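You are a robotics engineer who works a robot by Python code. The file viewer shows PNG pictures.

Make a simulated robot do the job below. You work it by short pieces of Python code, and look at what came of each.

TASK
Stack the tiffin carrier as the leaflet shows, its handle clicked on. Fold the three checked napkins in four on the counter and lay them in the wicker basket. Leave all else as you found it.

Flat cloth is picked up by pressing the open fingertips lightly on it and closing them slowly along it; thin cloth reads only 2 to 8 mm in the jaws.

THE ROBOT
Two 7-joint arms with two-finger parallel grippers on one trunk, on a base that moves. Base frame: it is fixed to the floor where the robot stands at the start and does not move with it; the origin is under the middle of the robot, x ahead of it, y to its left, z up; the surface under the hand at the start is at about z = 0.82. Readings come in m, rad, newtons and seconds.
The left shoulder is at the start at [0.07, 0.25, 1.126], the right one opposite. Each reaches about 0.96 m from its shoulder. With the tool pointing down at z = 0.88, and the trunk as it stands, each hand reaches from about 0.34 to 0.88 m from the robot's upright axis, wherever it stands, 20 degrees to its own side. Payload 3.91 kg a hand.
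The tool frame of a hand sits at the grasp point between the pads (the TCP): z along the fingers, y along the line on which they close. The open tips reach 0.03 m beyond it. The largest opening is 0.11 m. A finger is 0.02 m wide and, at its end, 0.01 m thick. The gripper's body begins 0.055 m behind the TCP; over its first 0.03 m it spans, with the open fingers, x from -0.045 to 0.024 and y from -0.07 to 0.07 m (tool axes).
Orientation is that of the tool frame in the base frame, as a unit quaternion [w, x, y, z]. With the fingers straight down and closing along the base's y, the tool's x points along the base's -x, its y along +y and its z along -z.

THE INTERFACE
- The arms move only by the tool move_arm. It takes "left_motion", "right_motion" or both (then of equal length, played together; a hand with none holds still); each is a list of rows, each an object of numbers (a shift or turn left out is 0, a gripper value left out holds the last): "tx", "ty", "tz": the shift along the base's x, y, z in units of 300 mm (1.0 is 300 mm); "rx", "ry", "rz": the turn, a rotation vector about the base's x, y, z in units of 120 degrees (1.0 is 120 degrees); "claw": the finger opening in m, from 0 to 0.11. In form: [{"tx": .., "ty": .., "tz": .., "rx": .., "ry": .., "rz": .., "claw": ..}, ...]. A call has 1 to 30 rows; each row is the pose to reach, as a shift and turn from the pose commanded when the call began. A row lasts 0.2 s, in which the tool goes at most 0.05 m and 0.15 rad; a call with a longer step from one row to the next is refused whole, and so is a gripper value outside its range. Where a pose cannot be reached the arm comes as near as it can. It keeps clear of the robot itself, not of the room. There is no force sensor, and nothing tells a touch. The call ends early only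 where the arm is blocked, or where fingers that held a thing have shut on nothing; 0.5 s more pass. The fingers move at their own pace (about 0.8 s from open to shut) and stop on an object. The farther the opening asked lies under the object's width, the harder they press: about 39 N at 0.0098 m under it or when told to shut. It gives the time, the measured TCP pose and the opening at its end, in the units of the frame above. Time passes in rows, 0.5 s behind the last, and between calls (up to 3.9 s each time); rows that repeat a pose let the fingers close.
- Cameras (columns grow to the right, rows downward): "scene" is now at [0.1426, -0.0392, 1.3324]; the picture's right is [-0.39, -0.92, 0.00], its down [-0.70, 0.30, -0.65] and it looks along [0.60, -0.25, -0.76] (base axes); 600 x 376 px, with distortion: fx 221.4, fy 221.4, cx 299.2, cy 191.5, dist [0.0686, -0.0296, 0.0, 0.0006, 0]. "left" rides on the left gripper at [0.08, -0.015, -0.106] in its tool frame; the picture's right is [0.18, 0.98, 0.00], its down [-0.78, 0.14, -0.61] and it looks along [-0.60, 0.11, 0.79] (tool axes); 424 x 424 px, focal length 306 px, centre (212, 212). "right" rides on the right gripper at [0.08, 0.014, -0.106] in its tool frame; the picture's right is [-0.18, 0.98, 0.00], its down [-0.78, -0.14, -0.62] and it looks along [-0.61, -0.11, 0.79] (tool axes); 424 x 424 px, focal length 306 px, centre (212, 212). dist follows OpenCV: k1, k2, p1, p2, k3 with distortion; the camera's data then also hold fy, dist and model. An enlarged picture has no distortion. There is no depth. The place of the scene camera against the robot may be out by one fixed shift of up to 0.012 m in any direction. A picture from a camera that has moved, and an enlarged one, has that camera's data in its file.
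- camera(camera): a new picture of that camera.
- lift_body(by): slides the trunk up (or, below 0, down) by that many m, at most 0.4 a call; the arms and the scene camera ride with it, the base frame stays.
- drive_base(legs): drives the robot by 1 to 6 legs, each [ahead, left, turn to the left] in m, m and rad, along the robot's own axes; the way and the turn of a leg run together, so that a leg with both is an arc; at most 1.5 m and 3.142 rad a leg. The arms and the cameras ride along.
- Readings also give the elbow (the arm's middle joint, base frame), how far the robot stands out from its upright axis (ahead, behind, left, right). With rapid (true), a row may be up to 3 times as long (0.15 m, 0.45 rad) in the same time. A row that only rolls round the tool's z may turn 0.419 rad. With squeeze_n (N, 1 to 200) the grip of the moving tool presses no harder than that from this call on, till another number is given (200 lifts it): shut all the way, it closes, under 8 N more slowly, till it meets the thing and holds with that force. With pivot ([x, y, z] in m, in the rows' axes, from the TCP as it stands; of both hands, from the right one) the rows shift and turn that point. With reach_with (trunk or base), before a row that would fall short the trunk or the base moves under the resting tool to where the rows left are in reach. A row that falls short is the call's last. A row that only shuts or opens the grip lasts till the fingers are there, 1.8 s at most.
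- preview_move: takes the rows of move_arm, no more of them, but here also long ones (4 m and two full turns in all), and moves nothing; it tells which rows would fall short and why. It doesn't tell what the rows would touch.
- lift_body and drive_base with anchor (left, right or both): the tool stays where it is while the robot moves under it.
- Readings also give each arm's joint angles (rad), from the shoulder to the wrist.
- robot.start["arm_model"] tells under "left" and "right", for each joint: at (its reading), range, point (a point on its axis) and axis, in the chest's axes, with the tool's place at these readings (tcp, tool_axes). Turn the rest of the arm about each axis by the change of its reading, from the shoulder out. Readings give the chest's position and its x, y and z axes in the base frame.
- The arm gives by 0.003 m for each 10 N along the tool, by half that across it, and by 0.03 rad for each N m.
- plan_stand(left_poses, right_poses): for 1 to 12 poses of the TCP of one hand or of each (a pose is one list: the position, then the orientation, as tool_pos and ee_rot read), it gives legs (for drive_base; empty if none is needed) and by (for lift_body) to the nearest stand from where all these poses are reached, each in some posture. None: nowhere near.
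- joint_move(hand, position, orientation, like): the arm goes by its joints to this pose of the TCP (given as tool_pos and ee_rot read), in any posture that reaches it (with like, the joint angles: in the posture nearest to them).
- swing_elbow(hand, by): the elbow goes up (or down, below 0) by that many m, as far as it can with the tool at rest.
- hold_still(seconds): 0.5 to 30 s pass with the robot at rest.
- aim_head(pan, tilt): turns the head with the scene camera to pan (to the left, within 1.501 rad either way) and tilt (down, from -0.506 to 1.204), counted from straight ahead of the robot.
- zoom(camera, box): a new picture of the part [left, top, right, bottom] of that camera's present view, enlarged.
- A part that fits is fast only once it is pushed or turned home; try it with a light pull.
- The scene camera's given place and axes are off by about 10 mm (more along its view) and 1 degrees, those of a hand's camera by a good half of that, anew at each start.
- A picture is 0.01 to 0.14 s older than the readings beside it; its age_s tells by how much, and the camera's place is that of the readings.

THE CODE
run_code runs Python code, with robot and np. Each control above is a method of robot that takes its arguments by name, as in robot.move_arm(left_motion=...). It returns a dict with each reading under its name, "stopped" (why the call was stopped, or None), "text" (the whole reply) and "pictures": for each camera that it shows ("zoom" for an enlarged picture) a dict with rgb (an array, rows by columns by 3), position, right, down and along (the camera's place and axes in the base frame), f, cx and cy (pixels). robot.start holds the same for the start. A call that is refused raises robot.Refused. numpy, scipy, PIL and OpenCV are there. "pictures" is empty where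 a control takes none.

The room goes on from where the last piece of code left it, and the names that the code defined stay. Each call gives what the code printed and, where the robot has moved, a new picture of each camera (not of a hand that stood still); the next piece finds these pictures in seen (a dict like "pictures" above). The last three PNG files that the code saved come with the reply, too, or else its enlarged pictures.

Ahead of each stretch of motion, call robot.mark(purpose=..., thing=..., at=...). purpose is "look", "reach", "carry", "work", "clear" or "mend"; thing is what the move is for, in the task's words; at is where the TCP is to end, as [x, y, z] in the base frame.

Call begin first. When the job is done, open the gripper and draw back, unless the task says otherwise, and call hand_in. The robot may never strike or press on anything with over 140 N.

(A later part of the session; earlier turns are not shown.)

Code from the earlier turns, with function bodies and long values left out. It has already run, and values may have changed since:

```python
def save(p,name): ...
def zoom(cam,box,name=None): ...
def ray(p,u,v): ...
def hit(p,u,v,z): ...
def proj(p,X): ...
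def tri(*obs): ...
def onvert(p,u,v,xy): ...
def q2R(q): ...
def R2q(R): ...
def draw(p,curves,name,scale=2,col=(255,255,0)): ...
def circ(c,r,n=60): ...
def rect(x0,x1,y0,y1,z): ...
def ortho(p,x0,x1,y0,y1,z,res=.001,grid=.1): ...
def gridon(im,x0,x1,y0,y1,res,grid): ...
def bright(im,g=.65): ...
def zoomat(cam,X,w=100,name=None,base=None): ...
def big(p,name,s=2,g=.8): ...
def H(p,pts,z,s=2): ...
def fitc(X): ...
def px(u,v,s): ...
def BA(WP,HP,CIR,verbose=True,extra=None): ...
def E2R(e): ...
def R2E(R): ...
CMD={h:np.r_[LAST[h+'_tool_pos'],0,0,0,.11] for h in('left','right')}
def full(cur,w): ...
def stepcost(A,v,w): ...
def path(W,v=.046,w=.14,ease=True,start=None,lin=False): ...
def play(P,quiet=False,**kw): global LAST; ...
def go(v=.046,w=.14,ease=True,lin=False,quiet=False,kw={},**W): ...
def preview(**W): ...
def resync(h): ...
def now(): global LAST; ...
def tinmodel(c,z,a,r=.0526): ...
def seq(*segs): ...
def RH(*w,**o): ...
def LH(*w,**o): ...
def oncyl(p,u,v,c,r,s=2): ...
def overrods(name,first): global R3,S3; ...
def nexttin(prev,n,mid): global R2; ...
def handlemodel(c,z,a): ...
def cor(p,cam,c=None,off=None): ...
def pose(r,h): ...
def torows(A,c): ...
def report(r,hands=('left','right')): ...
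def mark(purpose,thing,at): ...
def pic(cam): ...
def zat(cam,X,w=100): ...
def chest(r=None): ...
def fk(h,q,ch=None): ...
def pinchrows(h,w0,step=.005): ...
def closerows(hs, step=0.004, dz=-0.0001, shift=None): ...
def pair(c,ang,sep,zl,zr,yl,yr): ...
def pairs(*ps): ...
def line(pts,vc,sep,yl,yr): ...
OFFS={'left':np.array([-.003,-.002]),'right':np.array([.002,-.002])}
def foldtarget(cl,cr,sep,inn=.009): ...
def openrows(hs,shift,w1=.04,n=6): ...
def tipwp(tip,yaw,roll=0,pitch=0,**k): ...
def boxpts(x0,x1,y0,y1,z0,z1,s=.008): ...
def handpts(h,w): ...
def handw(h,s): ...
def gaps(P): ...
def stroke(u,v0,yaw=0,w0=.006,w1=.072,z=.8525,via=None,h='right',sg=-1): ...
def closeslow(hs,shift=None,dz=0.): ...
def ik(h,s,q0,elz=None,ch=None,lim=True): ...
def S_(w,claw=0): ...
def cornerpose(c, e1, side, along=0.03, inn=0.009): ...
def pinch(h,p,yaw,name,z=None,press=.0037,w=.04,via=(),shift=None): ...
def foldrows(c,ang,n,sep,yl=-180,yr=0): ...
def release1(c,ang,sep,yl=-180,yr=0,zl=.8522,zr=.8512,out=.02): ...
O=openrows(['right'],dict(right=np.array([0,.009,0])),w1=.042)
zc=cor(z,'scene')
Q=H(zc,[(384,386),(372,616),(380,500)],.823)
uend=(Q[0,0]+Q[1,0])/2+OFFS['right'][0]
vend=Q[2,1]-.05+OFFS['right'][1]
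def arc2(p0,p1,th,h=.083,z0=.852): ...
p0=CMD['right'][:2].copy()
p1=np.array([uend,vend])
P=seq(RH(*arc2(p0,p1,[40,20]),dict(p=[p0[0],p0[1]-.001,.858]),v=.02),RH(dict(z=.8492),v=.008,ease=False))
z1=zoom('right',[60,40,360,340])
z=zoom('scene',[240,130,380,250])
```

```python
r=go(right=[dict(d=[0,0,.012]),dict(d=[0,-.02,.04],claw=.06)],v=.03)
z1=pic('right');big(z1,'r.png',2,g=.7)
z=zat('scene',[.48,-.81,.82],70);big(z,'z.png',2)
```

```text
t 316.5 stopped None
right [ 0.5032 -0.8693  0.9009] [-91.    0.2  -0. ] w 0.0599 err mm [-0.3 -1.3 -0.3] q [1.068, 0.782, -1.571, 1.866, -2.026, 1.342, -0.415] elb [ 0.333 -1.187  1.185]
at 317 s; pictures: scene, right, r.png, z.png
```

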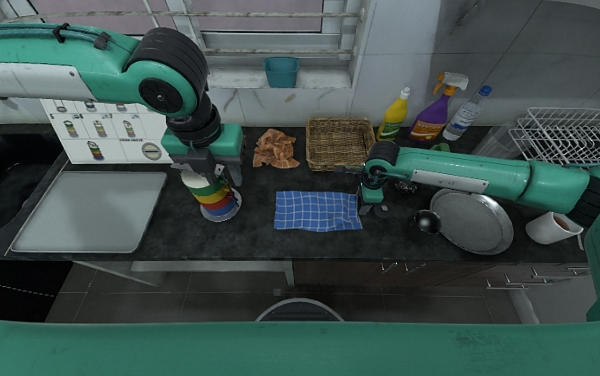

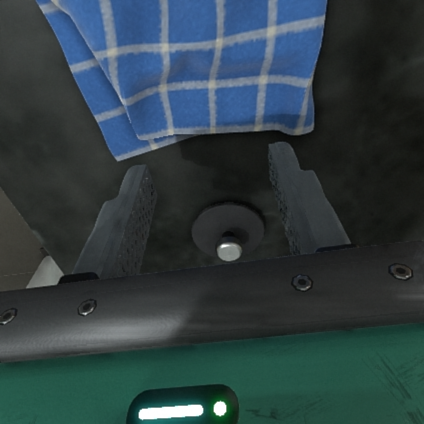

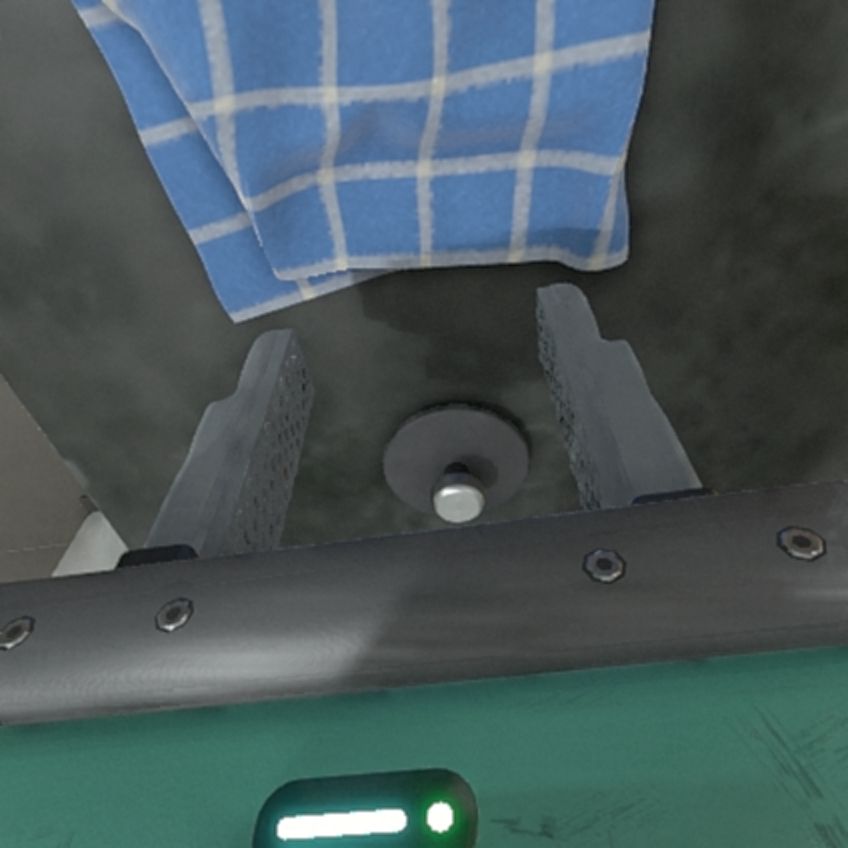

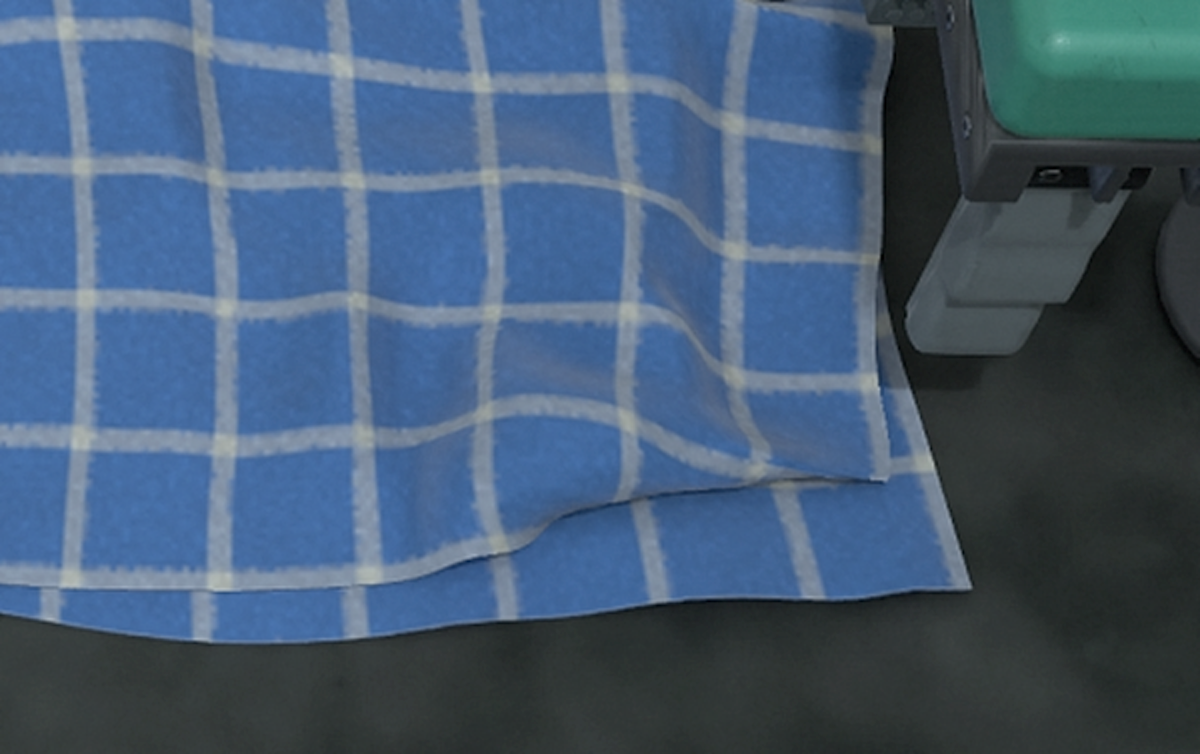

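```python
zc=cor(z,'scene')
Q=H(zc,[(888,481),(640,497),(880,150),(500,550),(970,589)],.825);print(Q.round(3))
p,ang=cornerpose(Q[0],Q[1],Q[2],along=.031,inn=.010);p=p+OFFS['right'];print(p,ang)
yaw=ang-90;e=np.array([np.cos(np.radians(ang)),np.sin(np.radians(ang)),0])
mark('mend','blue napkin',[*p,.85])
P=seq(RH(dict(p=[p[0]+.01,p[1]-.01,.895],yaw=yaw-15,claw=.038),dict(p=[*p,.866],yaw=yaw),v=.03,w=.25,ease=False),RH(dict(z=.8497),v=.007,ease=False))
g=gaps(P);r=play(P)
r=play(closeslow(['right'],shift=dict(right=e*.014)))
z1=zoom('right',[110,70,310,270]);big(z1,'r.png',2,g=.6)
```

```text
[[ 0.455 -0.862  0.825]
 [ 0.452 -0.813  0.825]
 [ 0.529 -0.871  0.825]
 [ 0.441 -0.785  0.825]
 [ 0.433 -0.875  0.825]]
[ 0.4652 -0.8343] 93.78186928949877
gap hands 0.225 (row 2/10), to carrier 0.133
Traceback (most recent call last):
  File "code120", line 7, in <module>
    g=gaps(P);r=play(P)
                ~~~~^^^
  File "code16", line 56, in play
    r=robot.move_arm(**{h+'_motion':torows(P[h][a:b],CMD[h]) for h in P},**kw);LAST=r
Refused: row 1 steps farther than a row can; nothing moved
at 317 s; pictures: scene
```

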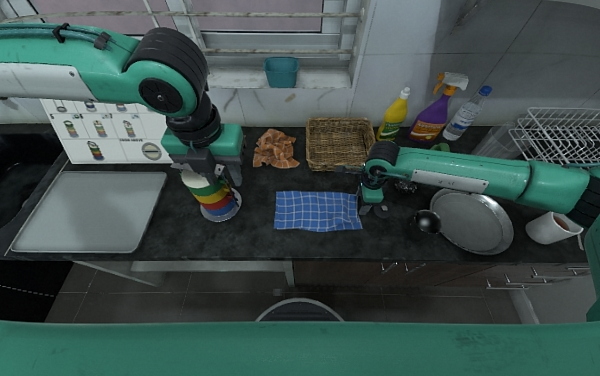

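```python
P=seq(RH(dict(p=[p[0]+.01,p[1]-.01,.895],yaw=yaw-15,claw=.038),dict(p=[*p,.866],yaw=yaw),v=.03,ease=False),RH(dict(z=.8497),v=.007,ease=False))
g=gaps(P);r=play(P)
r=play(closeslow(['right'],shift=dict(right=e*.014)))
z1=zoom('right',[110,70,310,270]);big(z1,'r.png',2,g=.6)
```

```text
gap hands 0.225 (row 4/15), to carrier 0.133
t 320.1 stopped None
right [ 0.4653 -0.8342  0.8517] [ 4.1  0.1 -0.3] w 0.0378 err mm [0.  0.1 2. ] q [1.143, 0.688, -1.826, 1.866, -2.077, 1.197, -1.89] elb [ 0.362 -1.159  1.19 ]
t 322.2 stopped None
right [ 0.4637 -0.8211  0.8518] [ 4.1 -0.3 -0.1] w 0.0045 err mm [-0.6 -0.7  2.1] q [1.138, 0.663, -1.822, 1.868, -2.091, 1.203, -1.861] elb [ 0.366 -1.15   1.186]
at 322 s; pictures: scene, right, r.png
```

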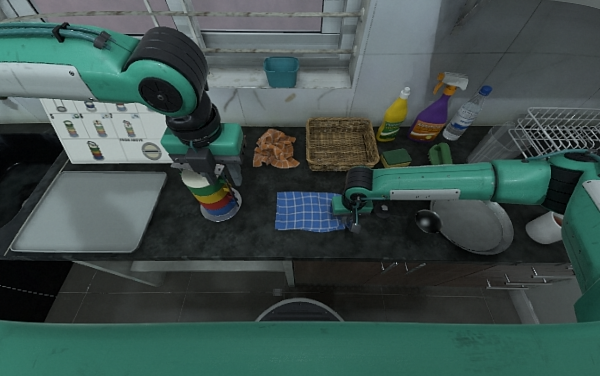

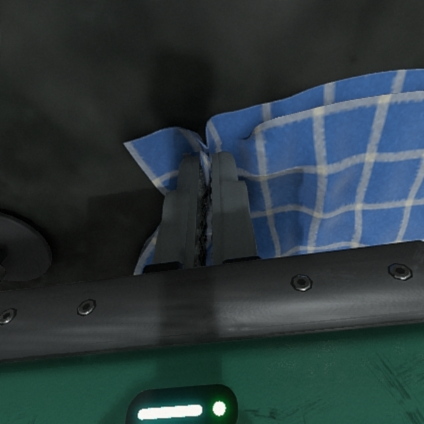

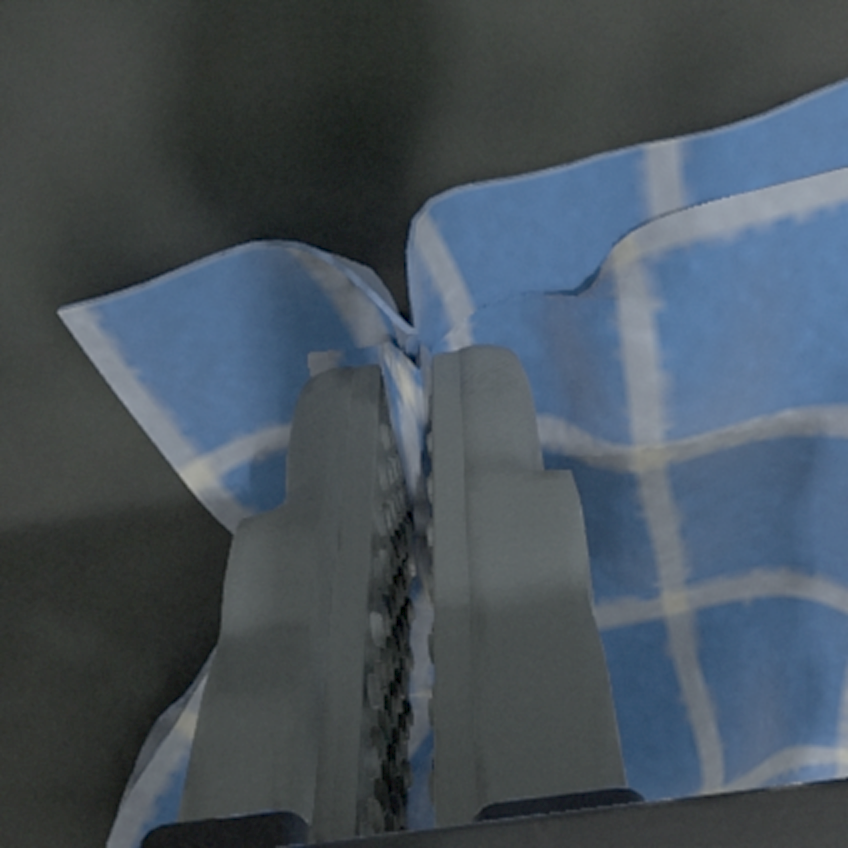

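```python
r=go(right=[dict(d=[.002,.003,.018]),dict(d=[.008,.008,.03])],v=.018)
z1=zoom('right',[60,40,360,340]);big(z1,'r.png',2,g=.6)
z=zat('scene',[.47,-.81,.83],70);big(z,'z.png',2)
```

```text
t 323.5 stopped None
right [ 0.4738 -0.8104  0.8977] [ 3.8 -0.3  0. ] w 0.0042 err mm [-0.5 -1.  -0. ] q [1.216, 0.66, -1.798, 1.916, -2.012, 1.264, -1.847] elb [ 0.378 -1.149  1.209]
at 324 s; pictures: scene, right, r.png, z.png
```

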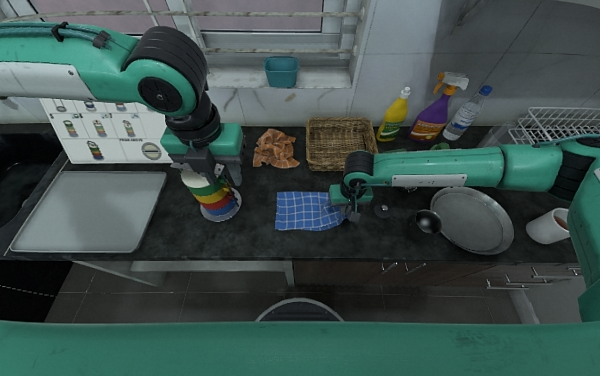

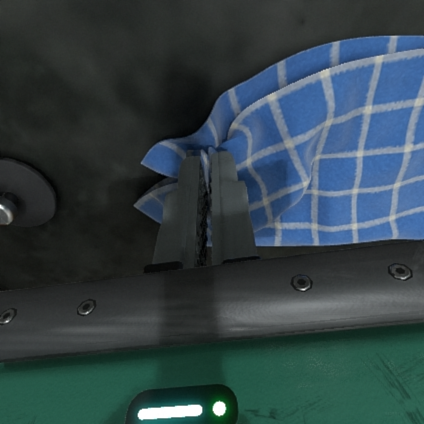

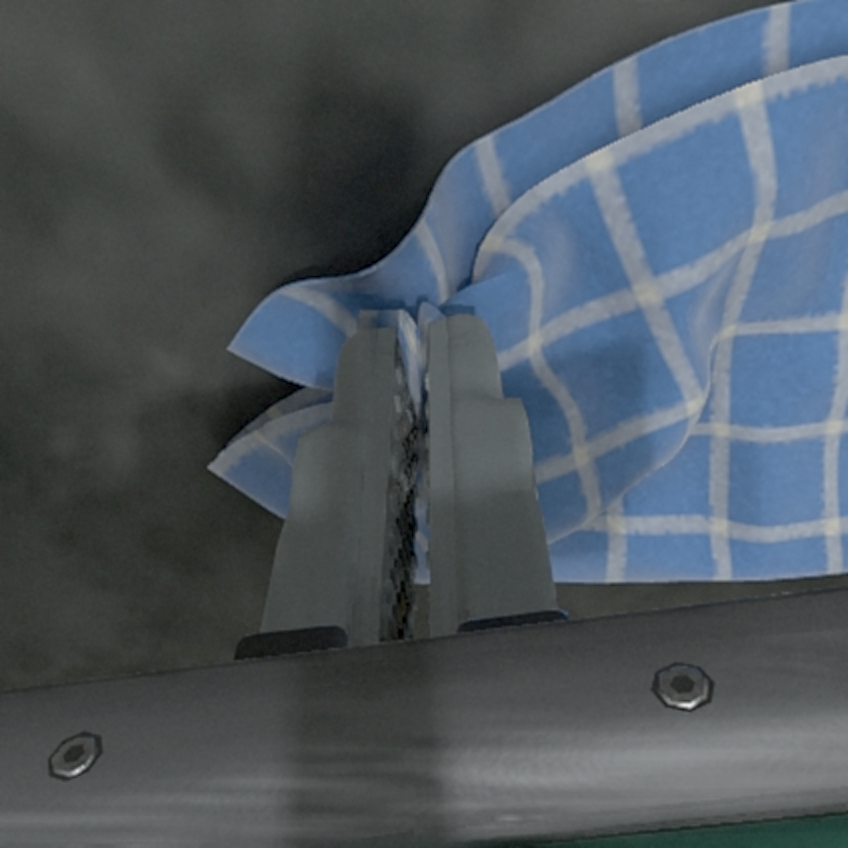

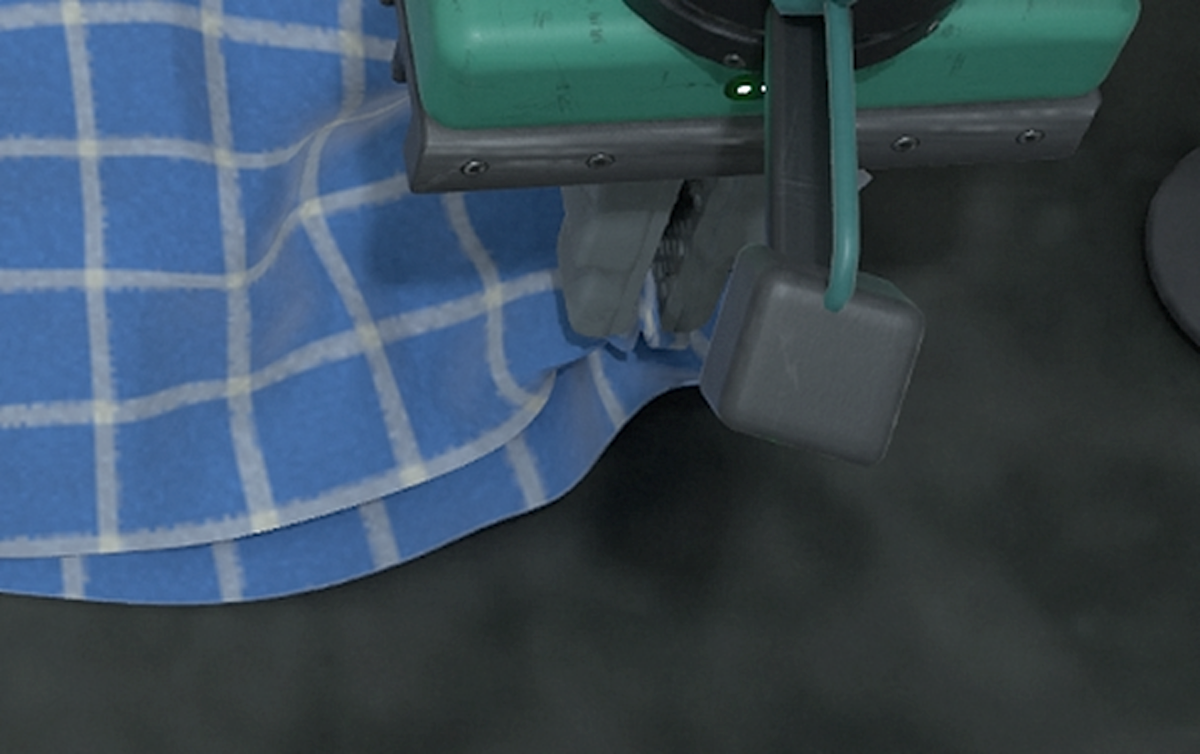

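```python
r=play(seq(RH(dict(p=[.4665,-.818,.866]),dict(p=[.4643,-.8204,.856]),v=.02),RH(dict(z=.8497),v=.008,ease=False)))
r=play(openrows(['right'],dict(right=-e*.02),w1=.042))
r=go(right=[dict(d=[0,0,.015]),dict(p=[.485,-.865,.895],yaw=-45),dict(p=[.495,-.875,.895],yaw=-91,claw=.038)],v=.03)
z1=pic('right');big(z1,'r.png',2,g=.7)
z=zat('scene',[.48,-.81,.82],70);big(z,'z.png',2)
```

```text
t 325.0 stopped None
right [ 0.4641 -0.8213  0.8522] [ 4.1 -0.2 -0.1] w 0.0042 err mm [-0.2 -0.9  2.5] q [1.147, 0.661, -1.833, 1.866, -2.082, 1.197, -1.859] elb [ 0.368 -1.15   1.188]
t 326.8 stopped None
right [ 0.4658 -0.8395  0.8517] [ 4.1 -0.4 -0.2] w 0.0423 err mm [0.1 0.9 2. ] q [1.15, 0.702, -1.836, 1.873, -2.082, 1.183, -1.892] elb [ 0.36  -1.163  1.192]
t 330.0 stopped None
right [ 0.4944 -0.8758  0.8944] [-90.8   0.1  -0.1] w 0.0395 err mm [-0.6 -0.8 -0.6] q [1.051, 0.803, -1.573, 1.885, -2.04, 1.33, -0.417] elb [ 0.326 -1.194  1.182]
at 330 s; pictures: scene, right, r.png, z.png
```

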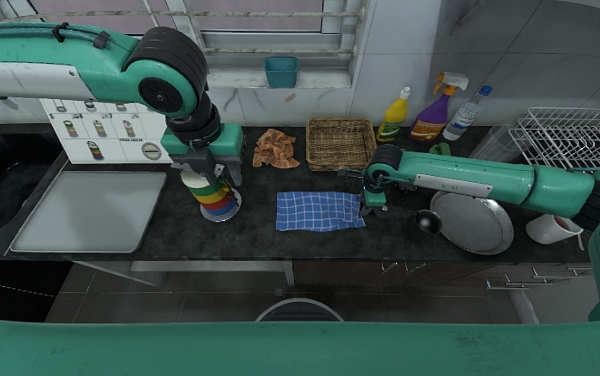

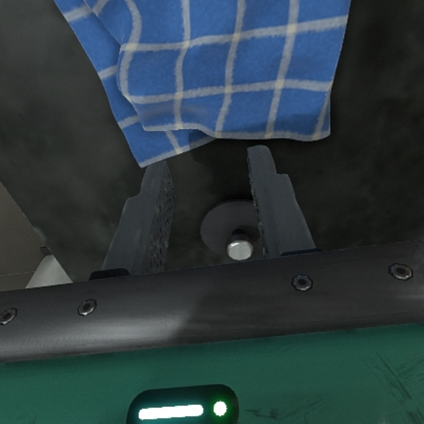

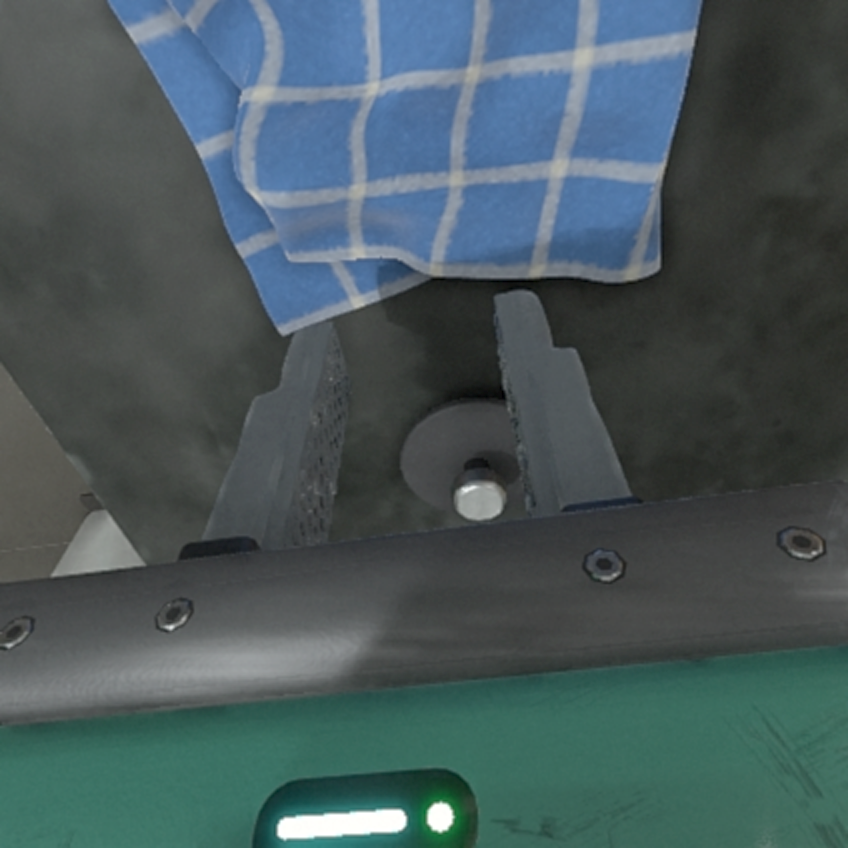

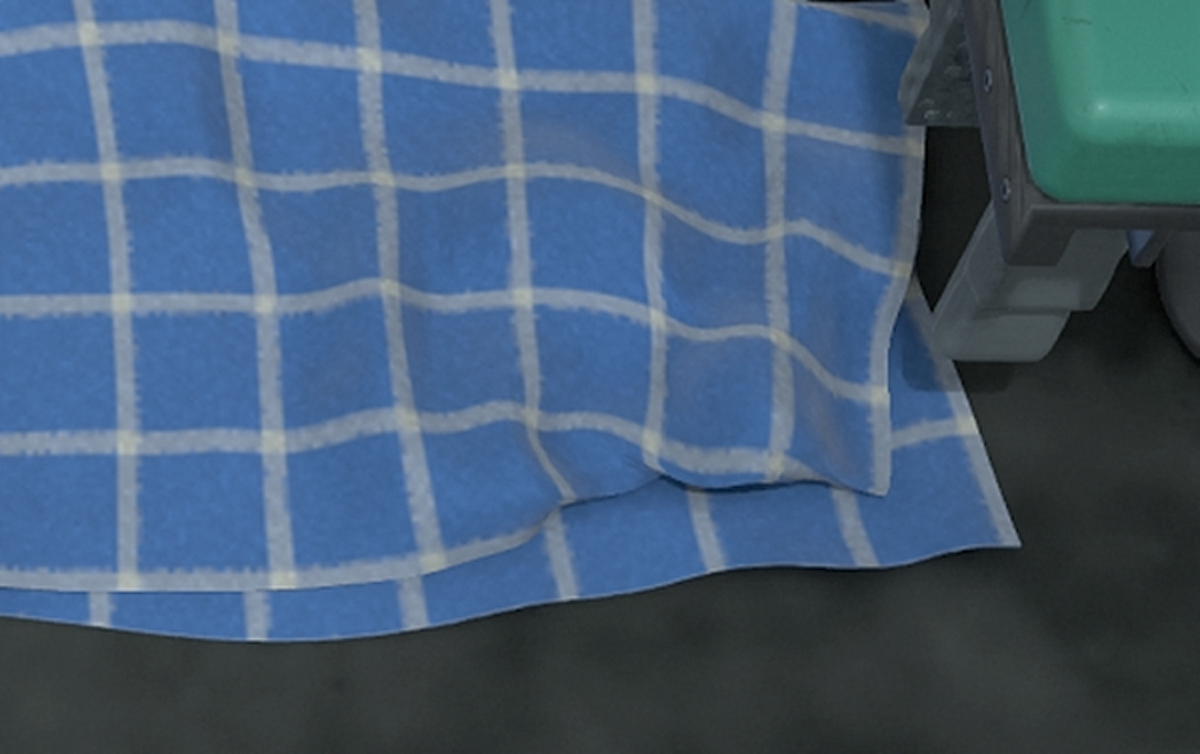

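```python
zc=cor(z,'scene')
Q=H(zc,[(886,492),(880,395),(903,270),(920,150),(1018,546)],.824);print(Q.round(3))
p=np.array([.508,np.interp(.508,Q[:4,0],Q[:4,1])+.006])+OFFS['right'];print(p)
mark('mend','blue napkin',[*p,.85])
P=seq(RH(dict(p=[*p,.866],yaw=-96,claw=.038),v=.02,ease=False),RH(dict(z=.8495),v=.007,ease=False))
r=play(P)
r=play(closeslow(['right'],shift=dict(right=np.array([0,-.012,0]))))
z1=zoom('right',[110,70,310,270]);big(z1,'r.png',2,g=.6)
```

```text
[[ 0.453 -0.862  0.824]
 [ 0.474 -0.863  0.824]
 [ 0.502 -0.872  0.824]
 [ 0.529 -0.879  0.824]
 [ 0.442 -0.886  0.824]]
[ 0.51   -0.8696]
t 331.6 stopped None
right [ 0.5102 -0.8706  0.8518] [-95.7   0.1  -0.1] w 0.0364 err mm [ 0.2 -1.   2.3] q [0.997, 0.742, -1.576, 1.758, -2.075, 1.272, -0.377] elb [ 0.33  -1.175  1.16 ]
t 333.5 stopped None
right [ 0.5101 -0.8811  0.8516] [-95.7   0.    0.2] w 0.0045 err mm [0.1 0.5 2.1] q [0.995, 0.764, -1.576, 1.763, -2.075, 1.265, -0.391] elb [ 0.326 -1.182  1.163]
at 334 s; pictures: scene, right, r.png
```

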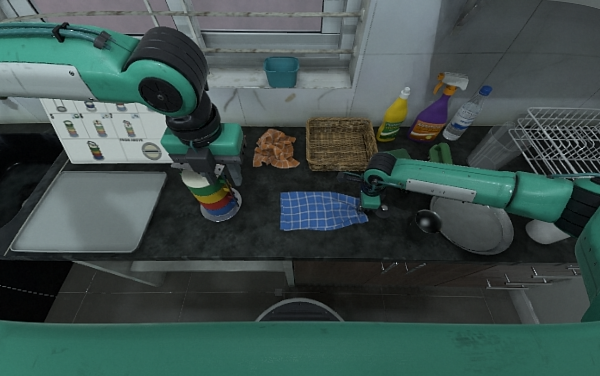

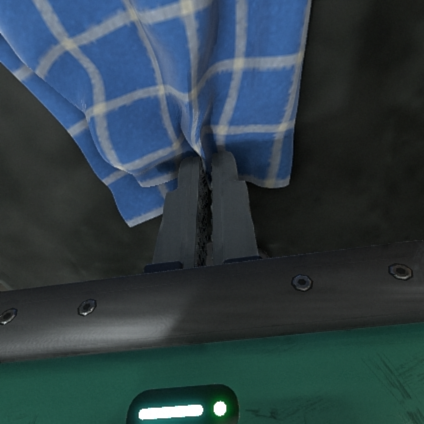

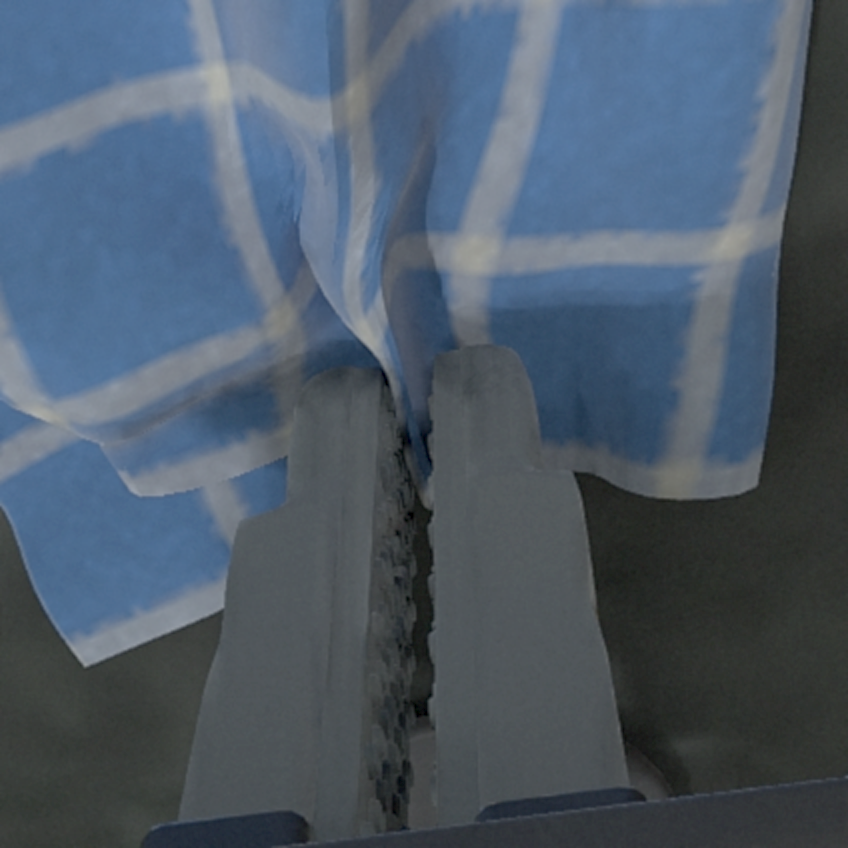

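```python
r=go(right=[dict(d=[0,.003,.02]),dict(d=[.003,.018,.035])],v=.018)
z1=zoom('right',[60,40,360,340]);big(z1,'r.png',2,g=.6)
z=zat('scene',[.48,-.83,.84],70);big(z,'z.png',2)
```

```text
t 335.0 stopped None
right [ 0.5129 -0.8611  0.904 ] [-95.8  -0.2   0. ] w 0.0045 err mm [-0.1 -0.5 -0.5] q [1.079, 0.756, -1.56, 1.843, -2.016, 1.36, -0.333] elb [ 0.341 -1.178  1.183]
at 335 s; pictures: scene, right, r.png, z.png
```

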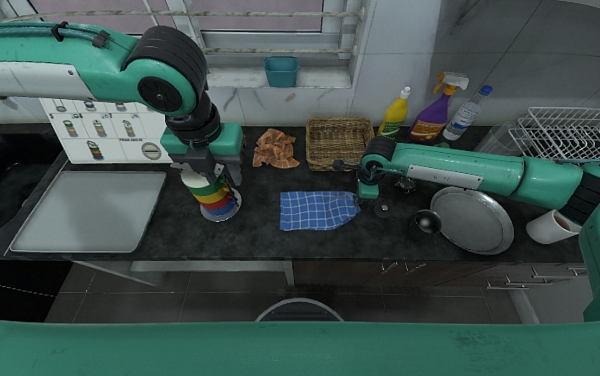

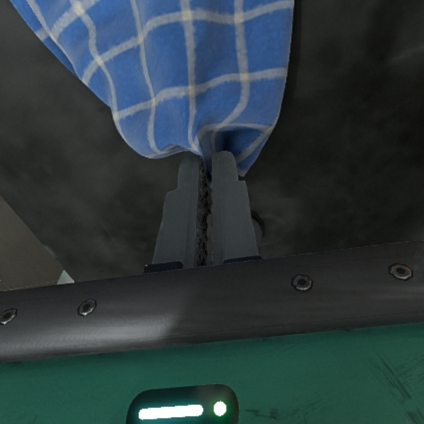

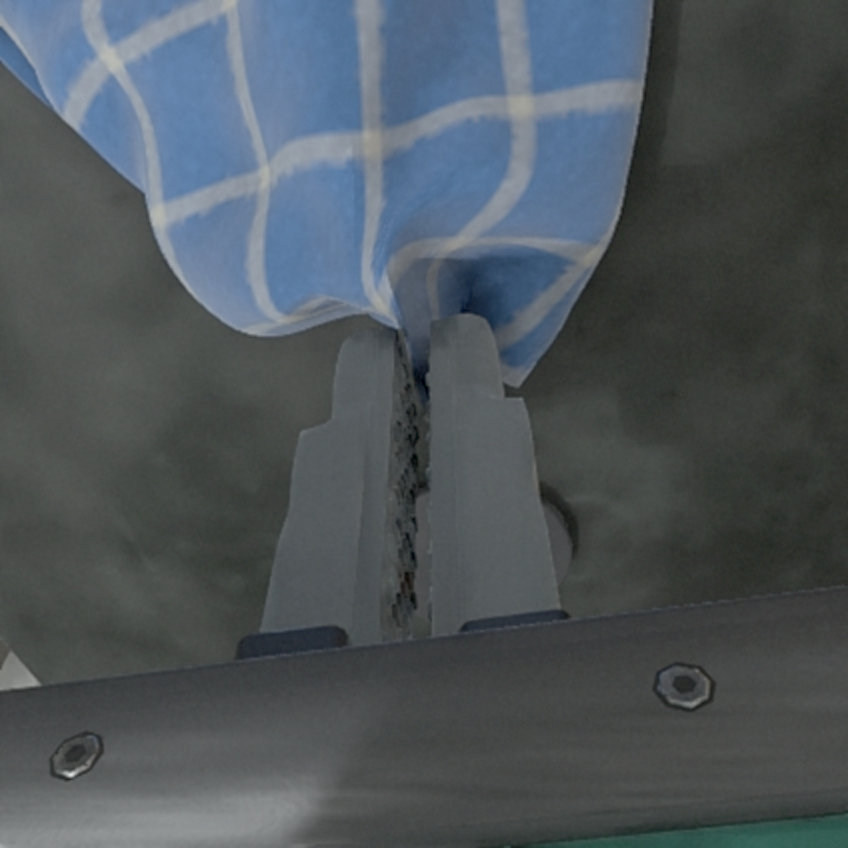

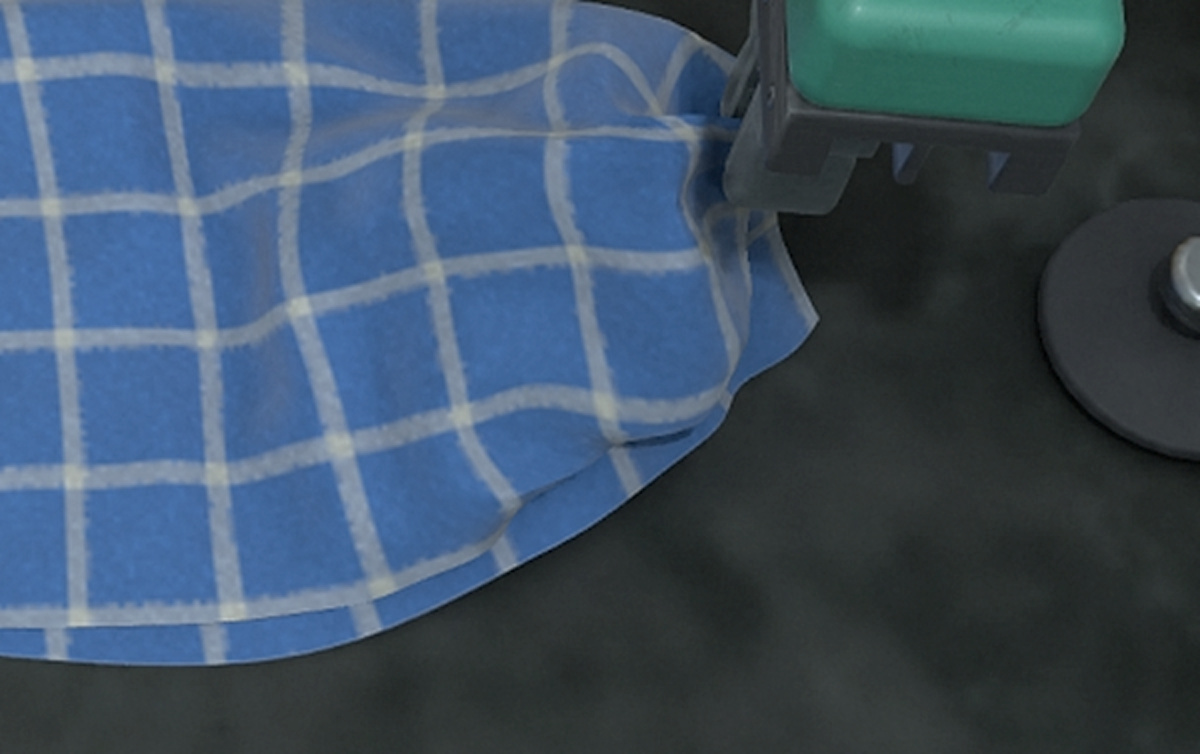

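```python
r=play(seq(RH(dict(p=[.514,-.872,.874]),dict(p=[.516,-.877,.857]),v=.018),RH(dict(z=.8497),v=.008,ease=False)))
r=play(openrows(['right'],dict(right=np.array([-.016,.008,0])),w1=.04))
r=go(right=[dict(d=[0,0,.015]),dict(p=[.485,-.89,.895],yaw=-55),dict(p=[.47,-.90,.90],yaw=-15)],v=.03)
z1=pic('right');big(z1,'r.png',2,g=.7)
z=zoom('scene',[260,140,390,250]);big(z,'z.png',2)
```

```text
t 336.7 stopped None
right [ 0.5157 -0.878   0.8519] [-95.7  -0.1  -0.1] w 0.0045 err mm [-0.3 -1.   2.2] q [1.011, 0.75, -1.585, 1.745, -2.065, 1.265, -0.393] elb [ 0.332 -1.178  1.164]
t 343.4 stopped None
right [ 0.5007 -0.8701  0.8516] [-95.9   0.2  -0. ] w 0.0403 err mm [ 0.7 -1.1  1.9] q [0.997, 0.754, -1.588, 1.789, -2.087, 1.271, -0.349] elb [ 0.328 -1.179  1.161]
t 346.5 stopped None
right [ 0.4698 -0.9009  0.8997] [-15.    0.1  -0. ] w 0.0403 err mm [-0.2 -0.9 -0.3] q [1.176, 0.881, -1.749, 1.969, -2.011, 1.239, -1.693] elb [ 0.319 -1.216  1.22 ]
at 346 s; pictures: scene, right, r.png, z.png
```

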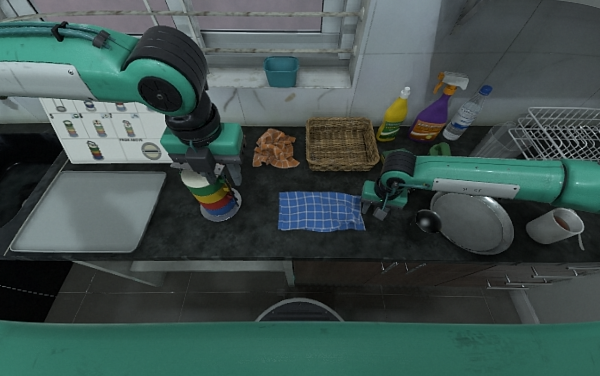

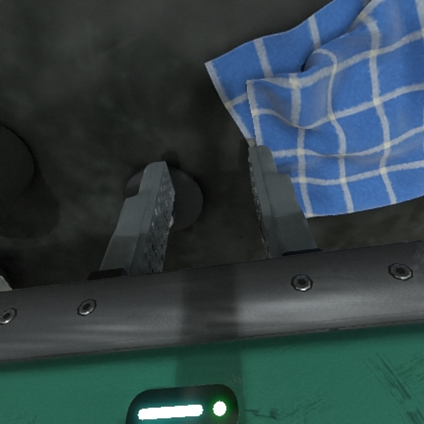

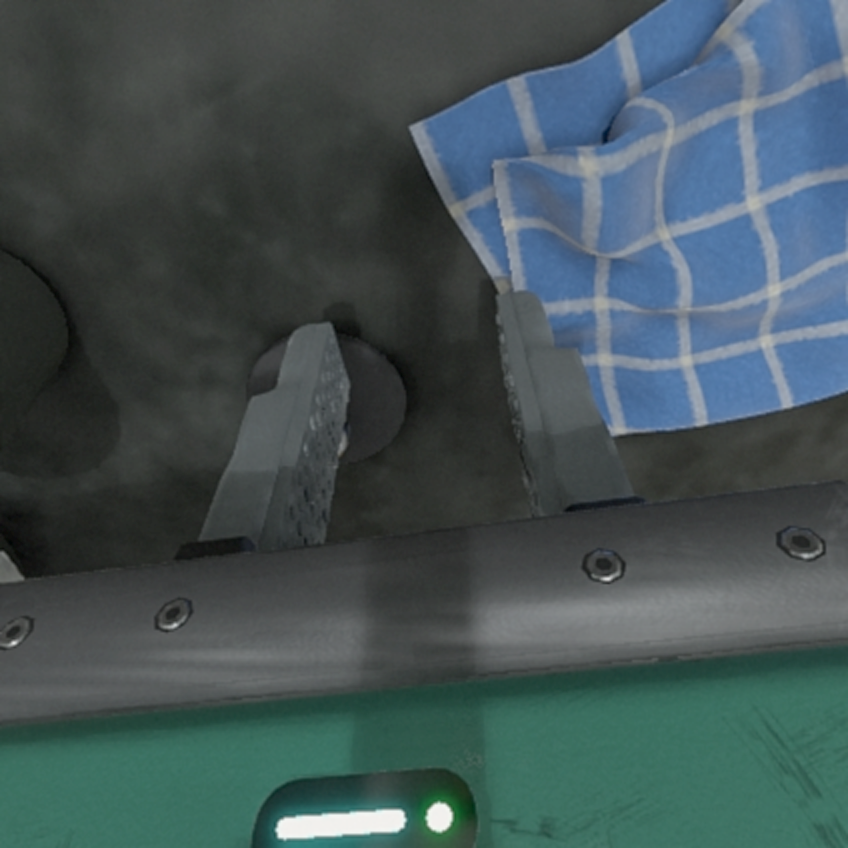

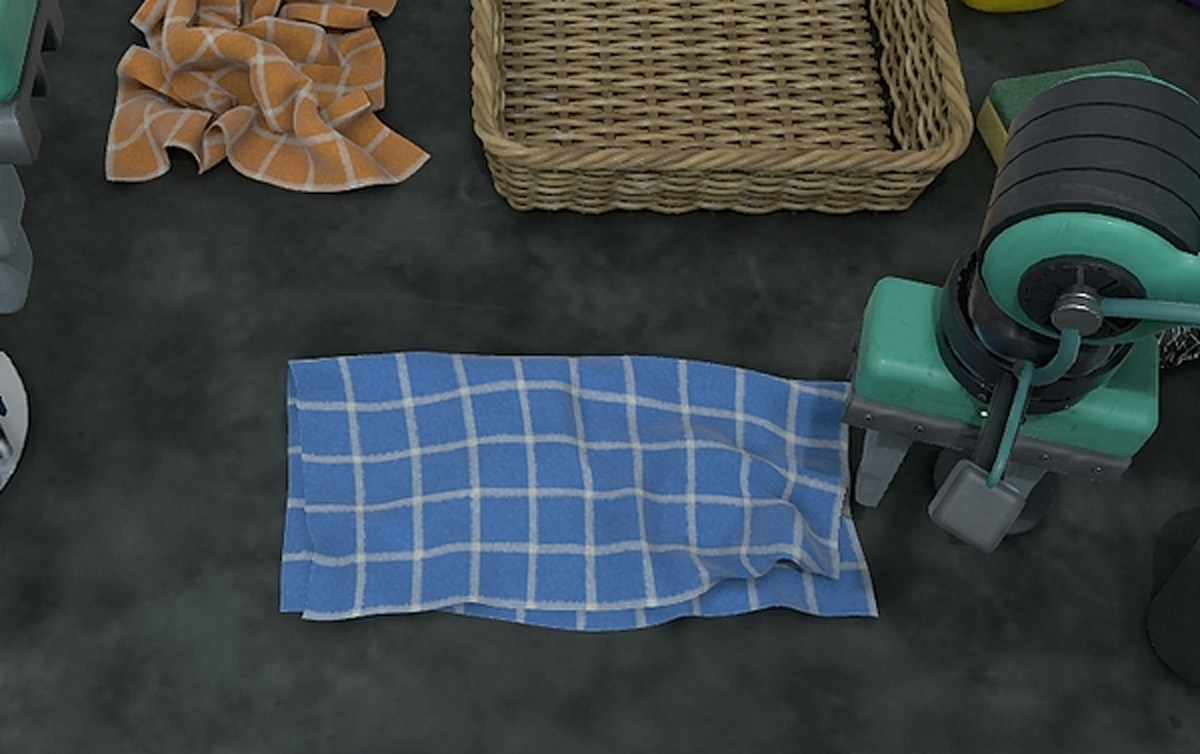

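```python
za=zat('scene',[.475,-.84,.83],50);big(za,'z.png',2,g=.7)
zb=zoom('right',[195,0,395,200]);big(zb,'r.png',2,g=.7)
zl=zat('left',[.45,-.70,.82],300);big(zl,'l.png',2,g=.5)
```

```text
at 346 s; pictures: z.png, r.png, l.png
```

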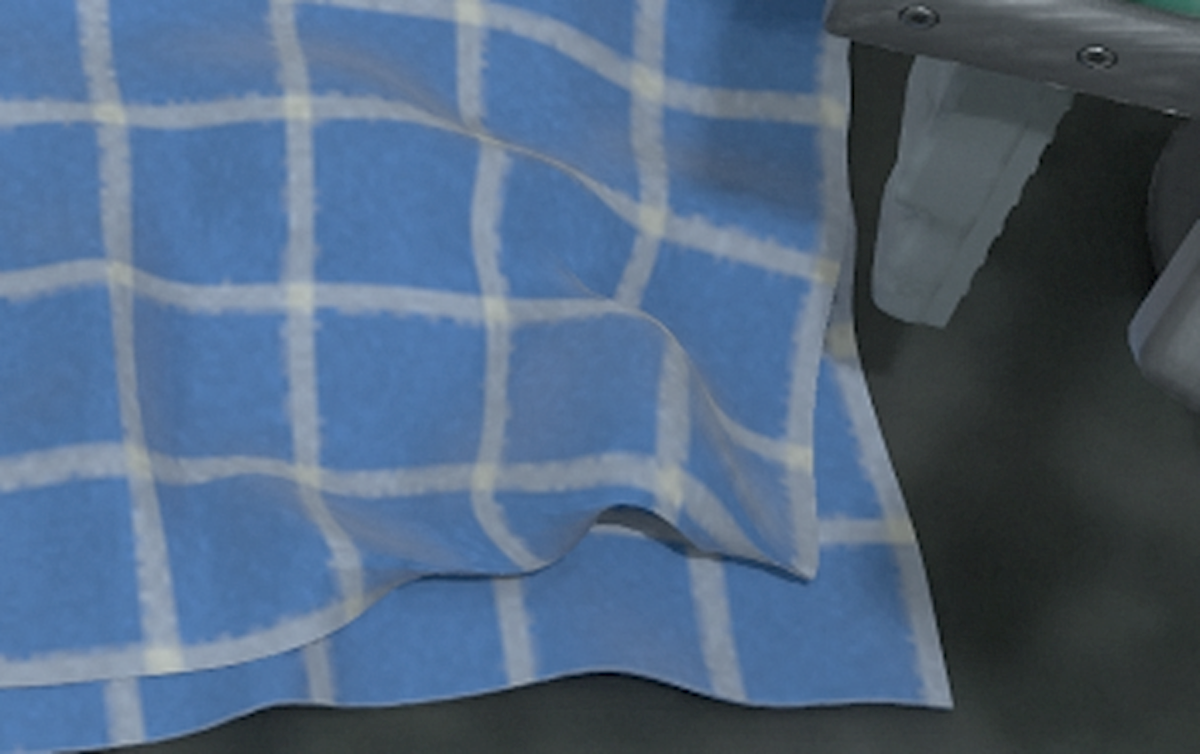

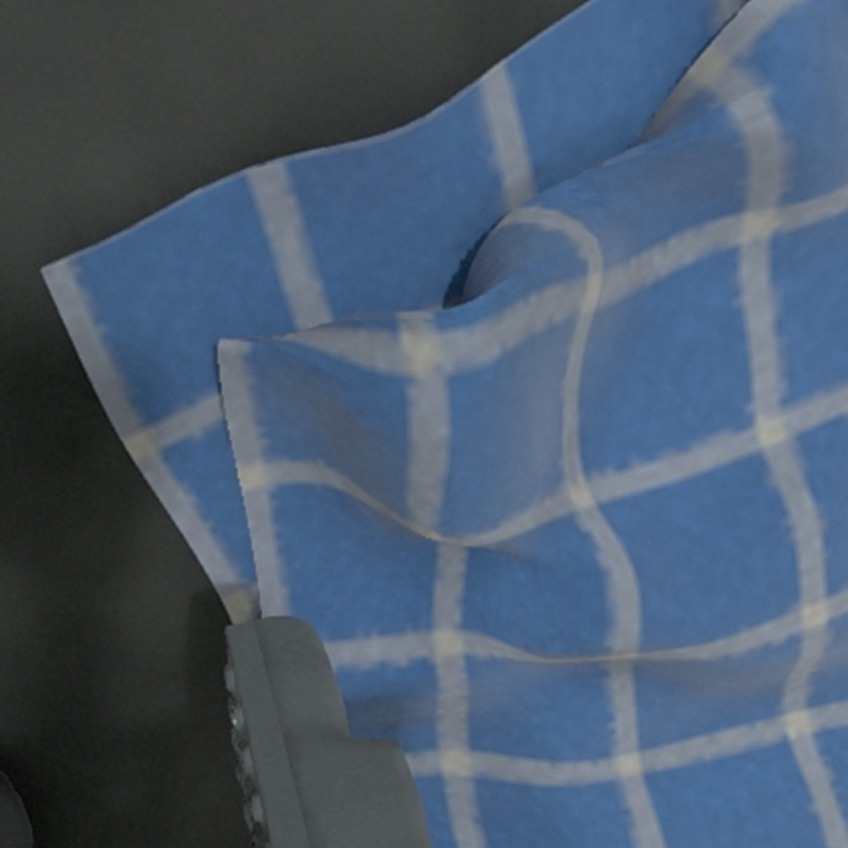

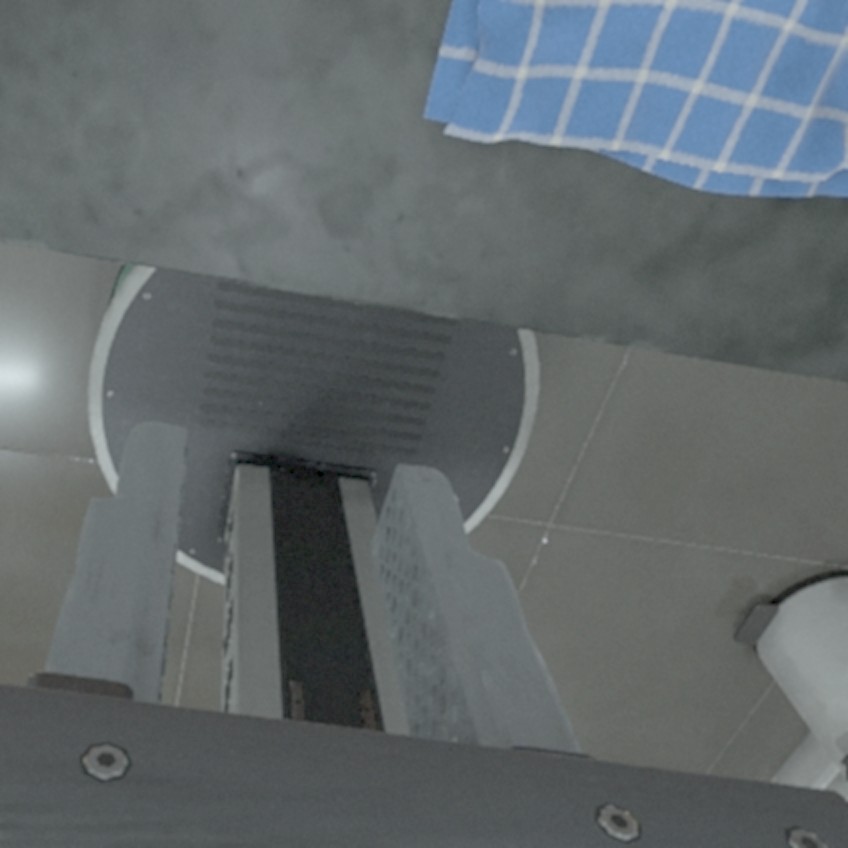

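```python
zc=cor(za,'scene')
Q=H(zc,[(952,708),(520,690),(898,533),(810,580),(520,575)],.822);print(Q.round(3))
zr=cor(zb,'right');Qr=H(zr,[(42,270),(497,65),(137,443),(220,340)],.822);print(Qr.round(3))
p,ang=cornerpose(Qr[0],Qr[1],Qr[2],along=.030,inn=.0065);print(p,ang, cornerpose(Q[0],Q[1],Q[2],along=.030,inn=.0065)[0]+OFFS['right'])
zs=cor(z,'scene');L=H(zs,[(280,611),(302,618),(283,556),(308,556)],.822);print(L.round(3))
pr_,yr_=p.copy(),ang-90
pl_=np.array([L[0,0]+.009,L[0,1]-.012])+OFFS['left']
W=dict(right=[dict(p=[pr_[0]+.01,pr_[1]-.015,.89],yaw=yr_,claw=.04),dict(p=[*pr_,.872])],
       left=[dict(p=[.405,-.57,1.15],yaw=-90,claw=.02),dict(p=[.42,-.595,1.0],yaw=-15),dict(p=[*pl_,.885],yaw=0,claw=.013)])
P=seq((dict(left=W['left'][:2]),dict(ease=False)),(dict(left=W['left'][2:],right=W['right']),dict(v=.035)))
g=gaps(P);assert min(g)>.025
mark('mend','blue napkin',[*pr_,.85]);r=play(P)
big(zoom('left',[110,70,310,270]),'l.png',2,g=.55);big(zoom('right',[110,70,310,270]),'r.png',2,g=.6)
```

```text
[[ 0.429 -0.884  0.822]
 [ 0.431 -0.825  0.822]
 [ 0.455 -0.88   0.822]
 [ 0.448 -0.867  0.822]
 [ 0.448 -0.827  0.822]]
[[ 0.432 -0.886  0.822]
 [ 0.435 -0.827  0.822]
 [ 0.458 -0.884  0.822]
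 [ 0.45  -0.868  0.822]]
[ 0.4397 -0.8555] 87.23764652126731 [ 0.4385 -0.8549]
[[ 0.432 -0.597  0.822]
 [ 0.428 -0.608  0.822]
 [ 0.461 -0.597  0.822]
 [ 0.461 -0.609  0.822]]
gap hands 0.116 (row 26/27), to carrier 0.090
t 353.0 stopped None
left [ 0.4378 -0.6115  0.8854] [-0.4  0.1 -0. ] w 0.0137 err mm [-0.2 -0.6  0.4] q [1.398, 0.386, -2.084, 1.899, 1.194, -1.094, 1.642] elb [ 0.44  -0.285  1.254]
right [ 0.4394 -0.8561  0.8716] [-2.7  0.2  0.1] w 0.0403 err mm [-0.3 -0.6 -0.4] q [1.136, 0.782, -1.81, 1.986, -2.101, 1.223, -1.754] elb [ 0.34  -1.187  1.199]
at 353 s; pictures: scene, right, left, l.png, r.png
```

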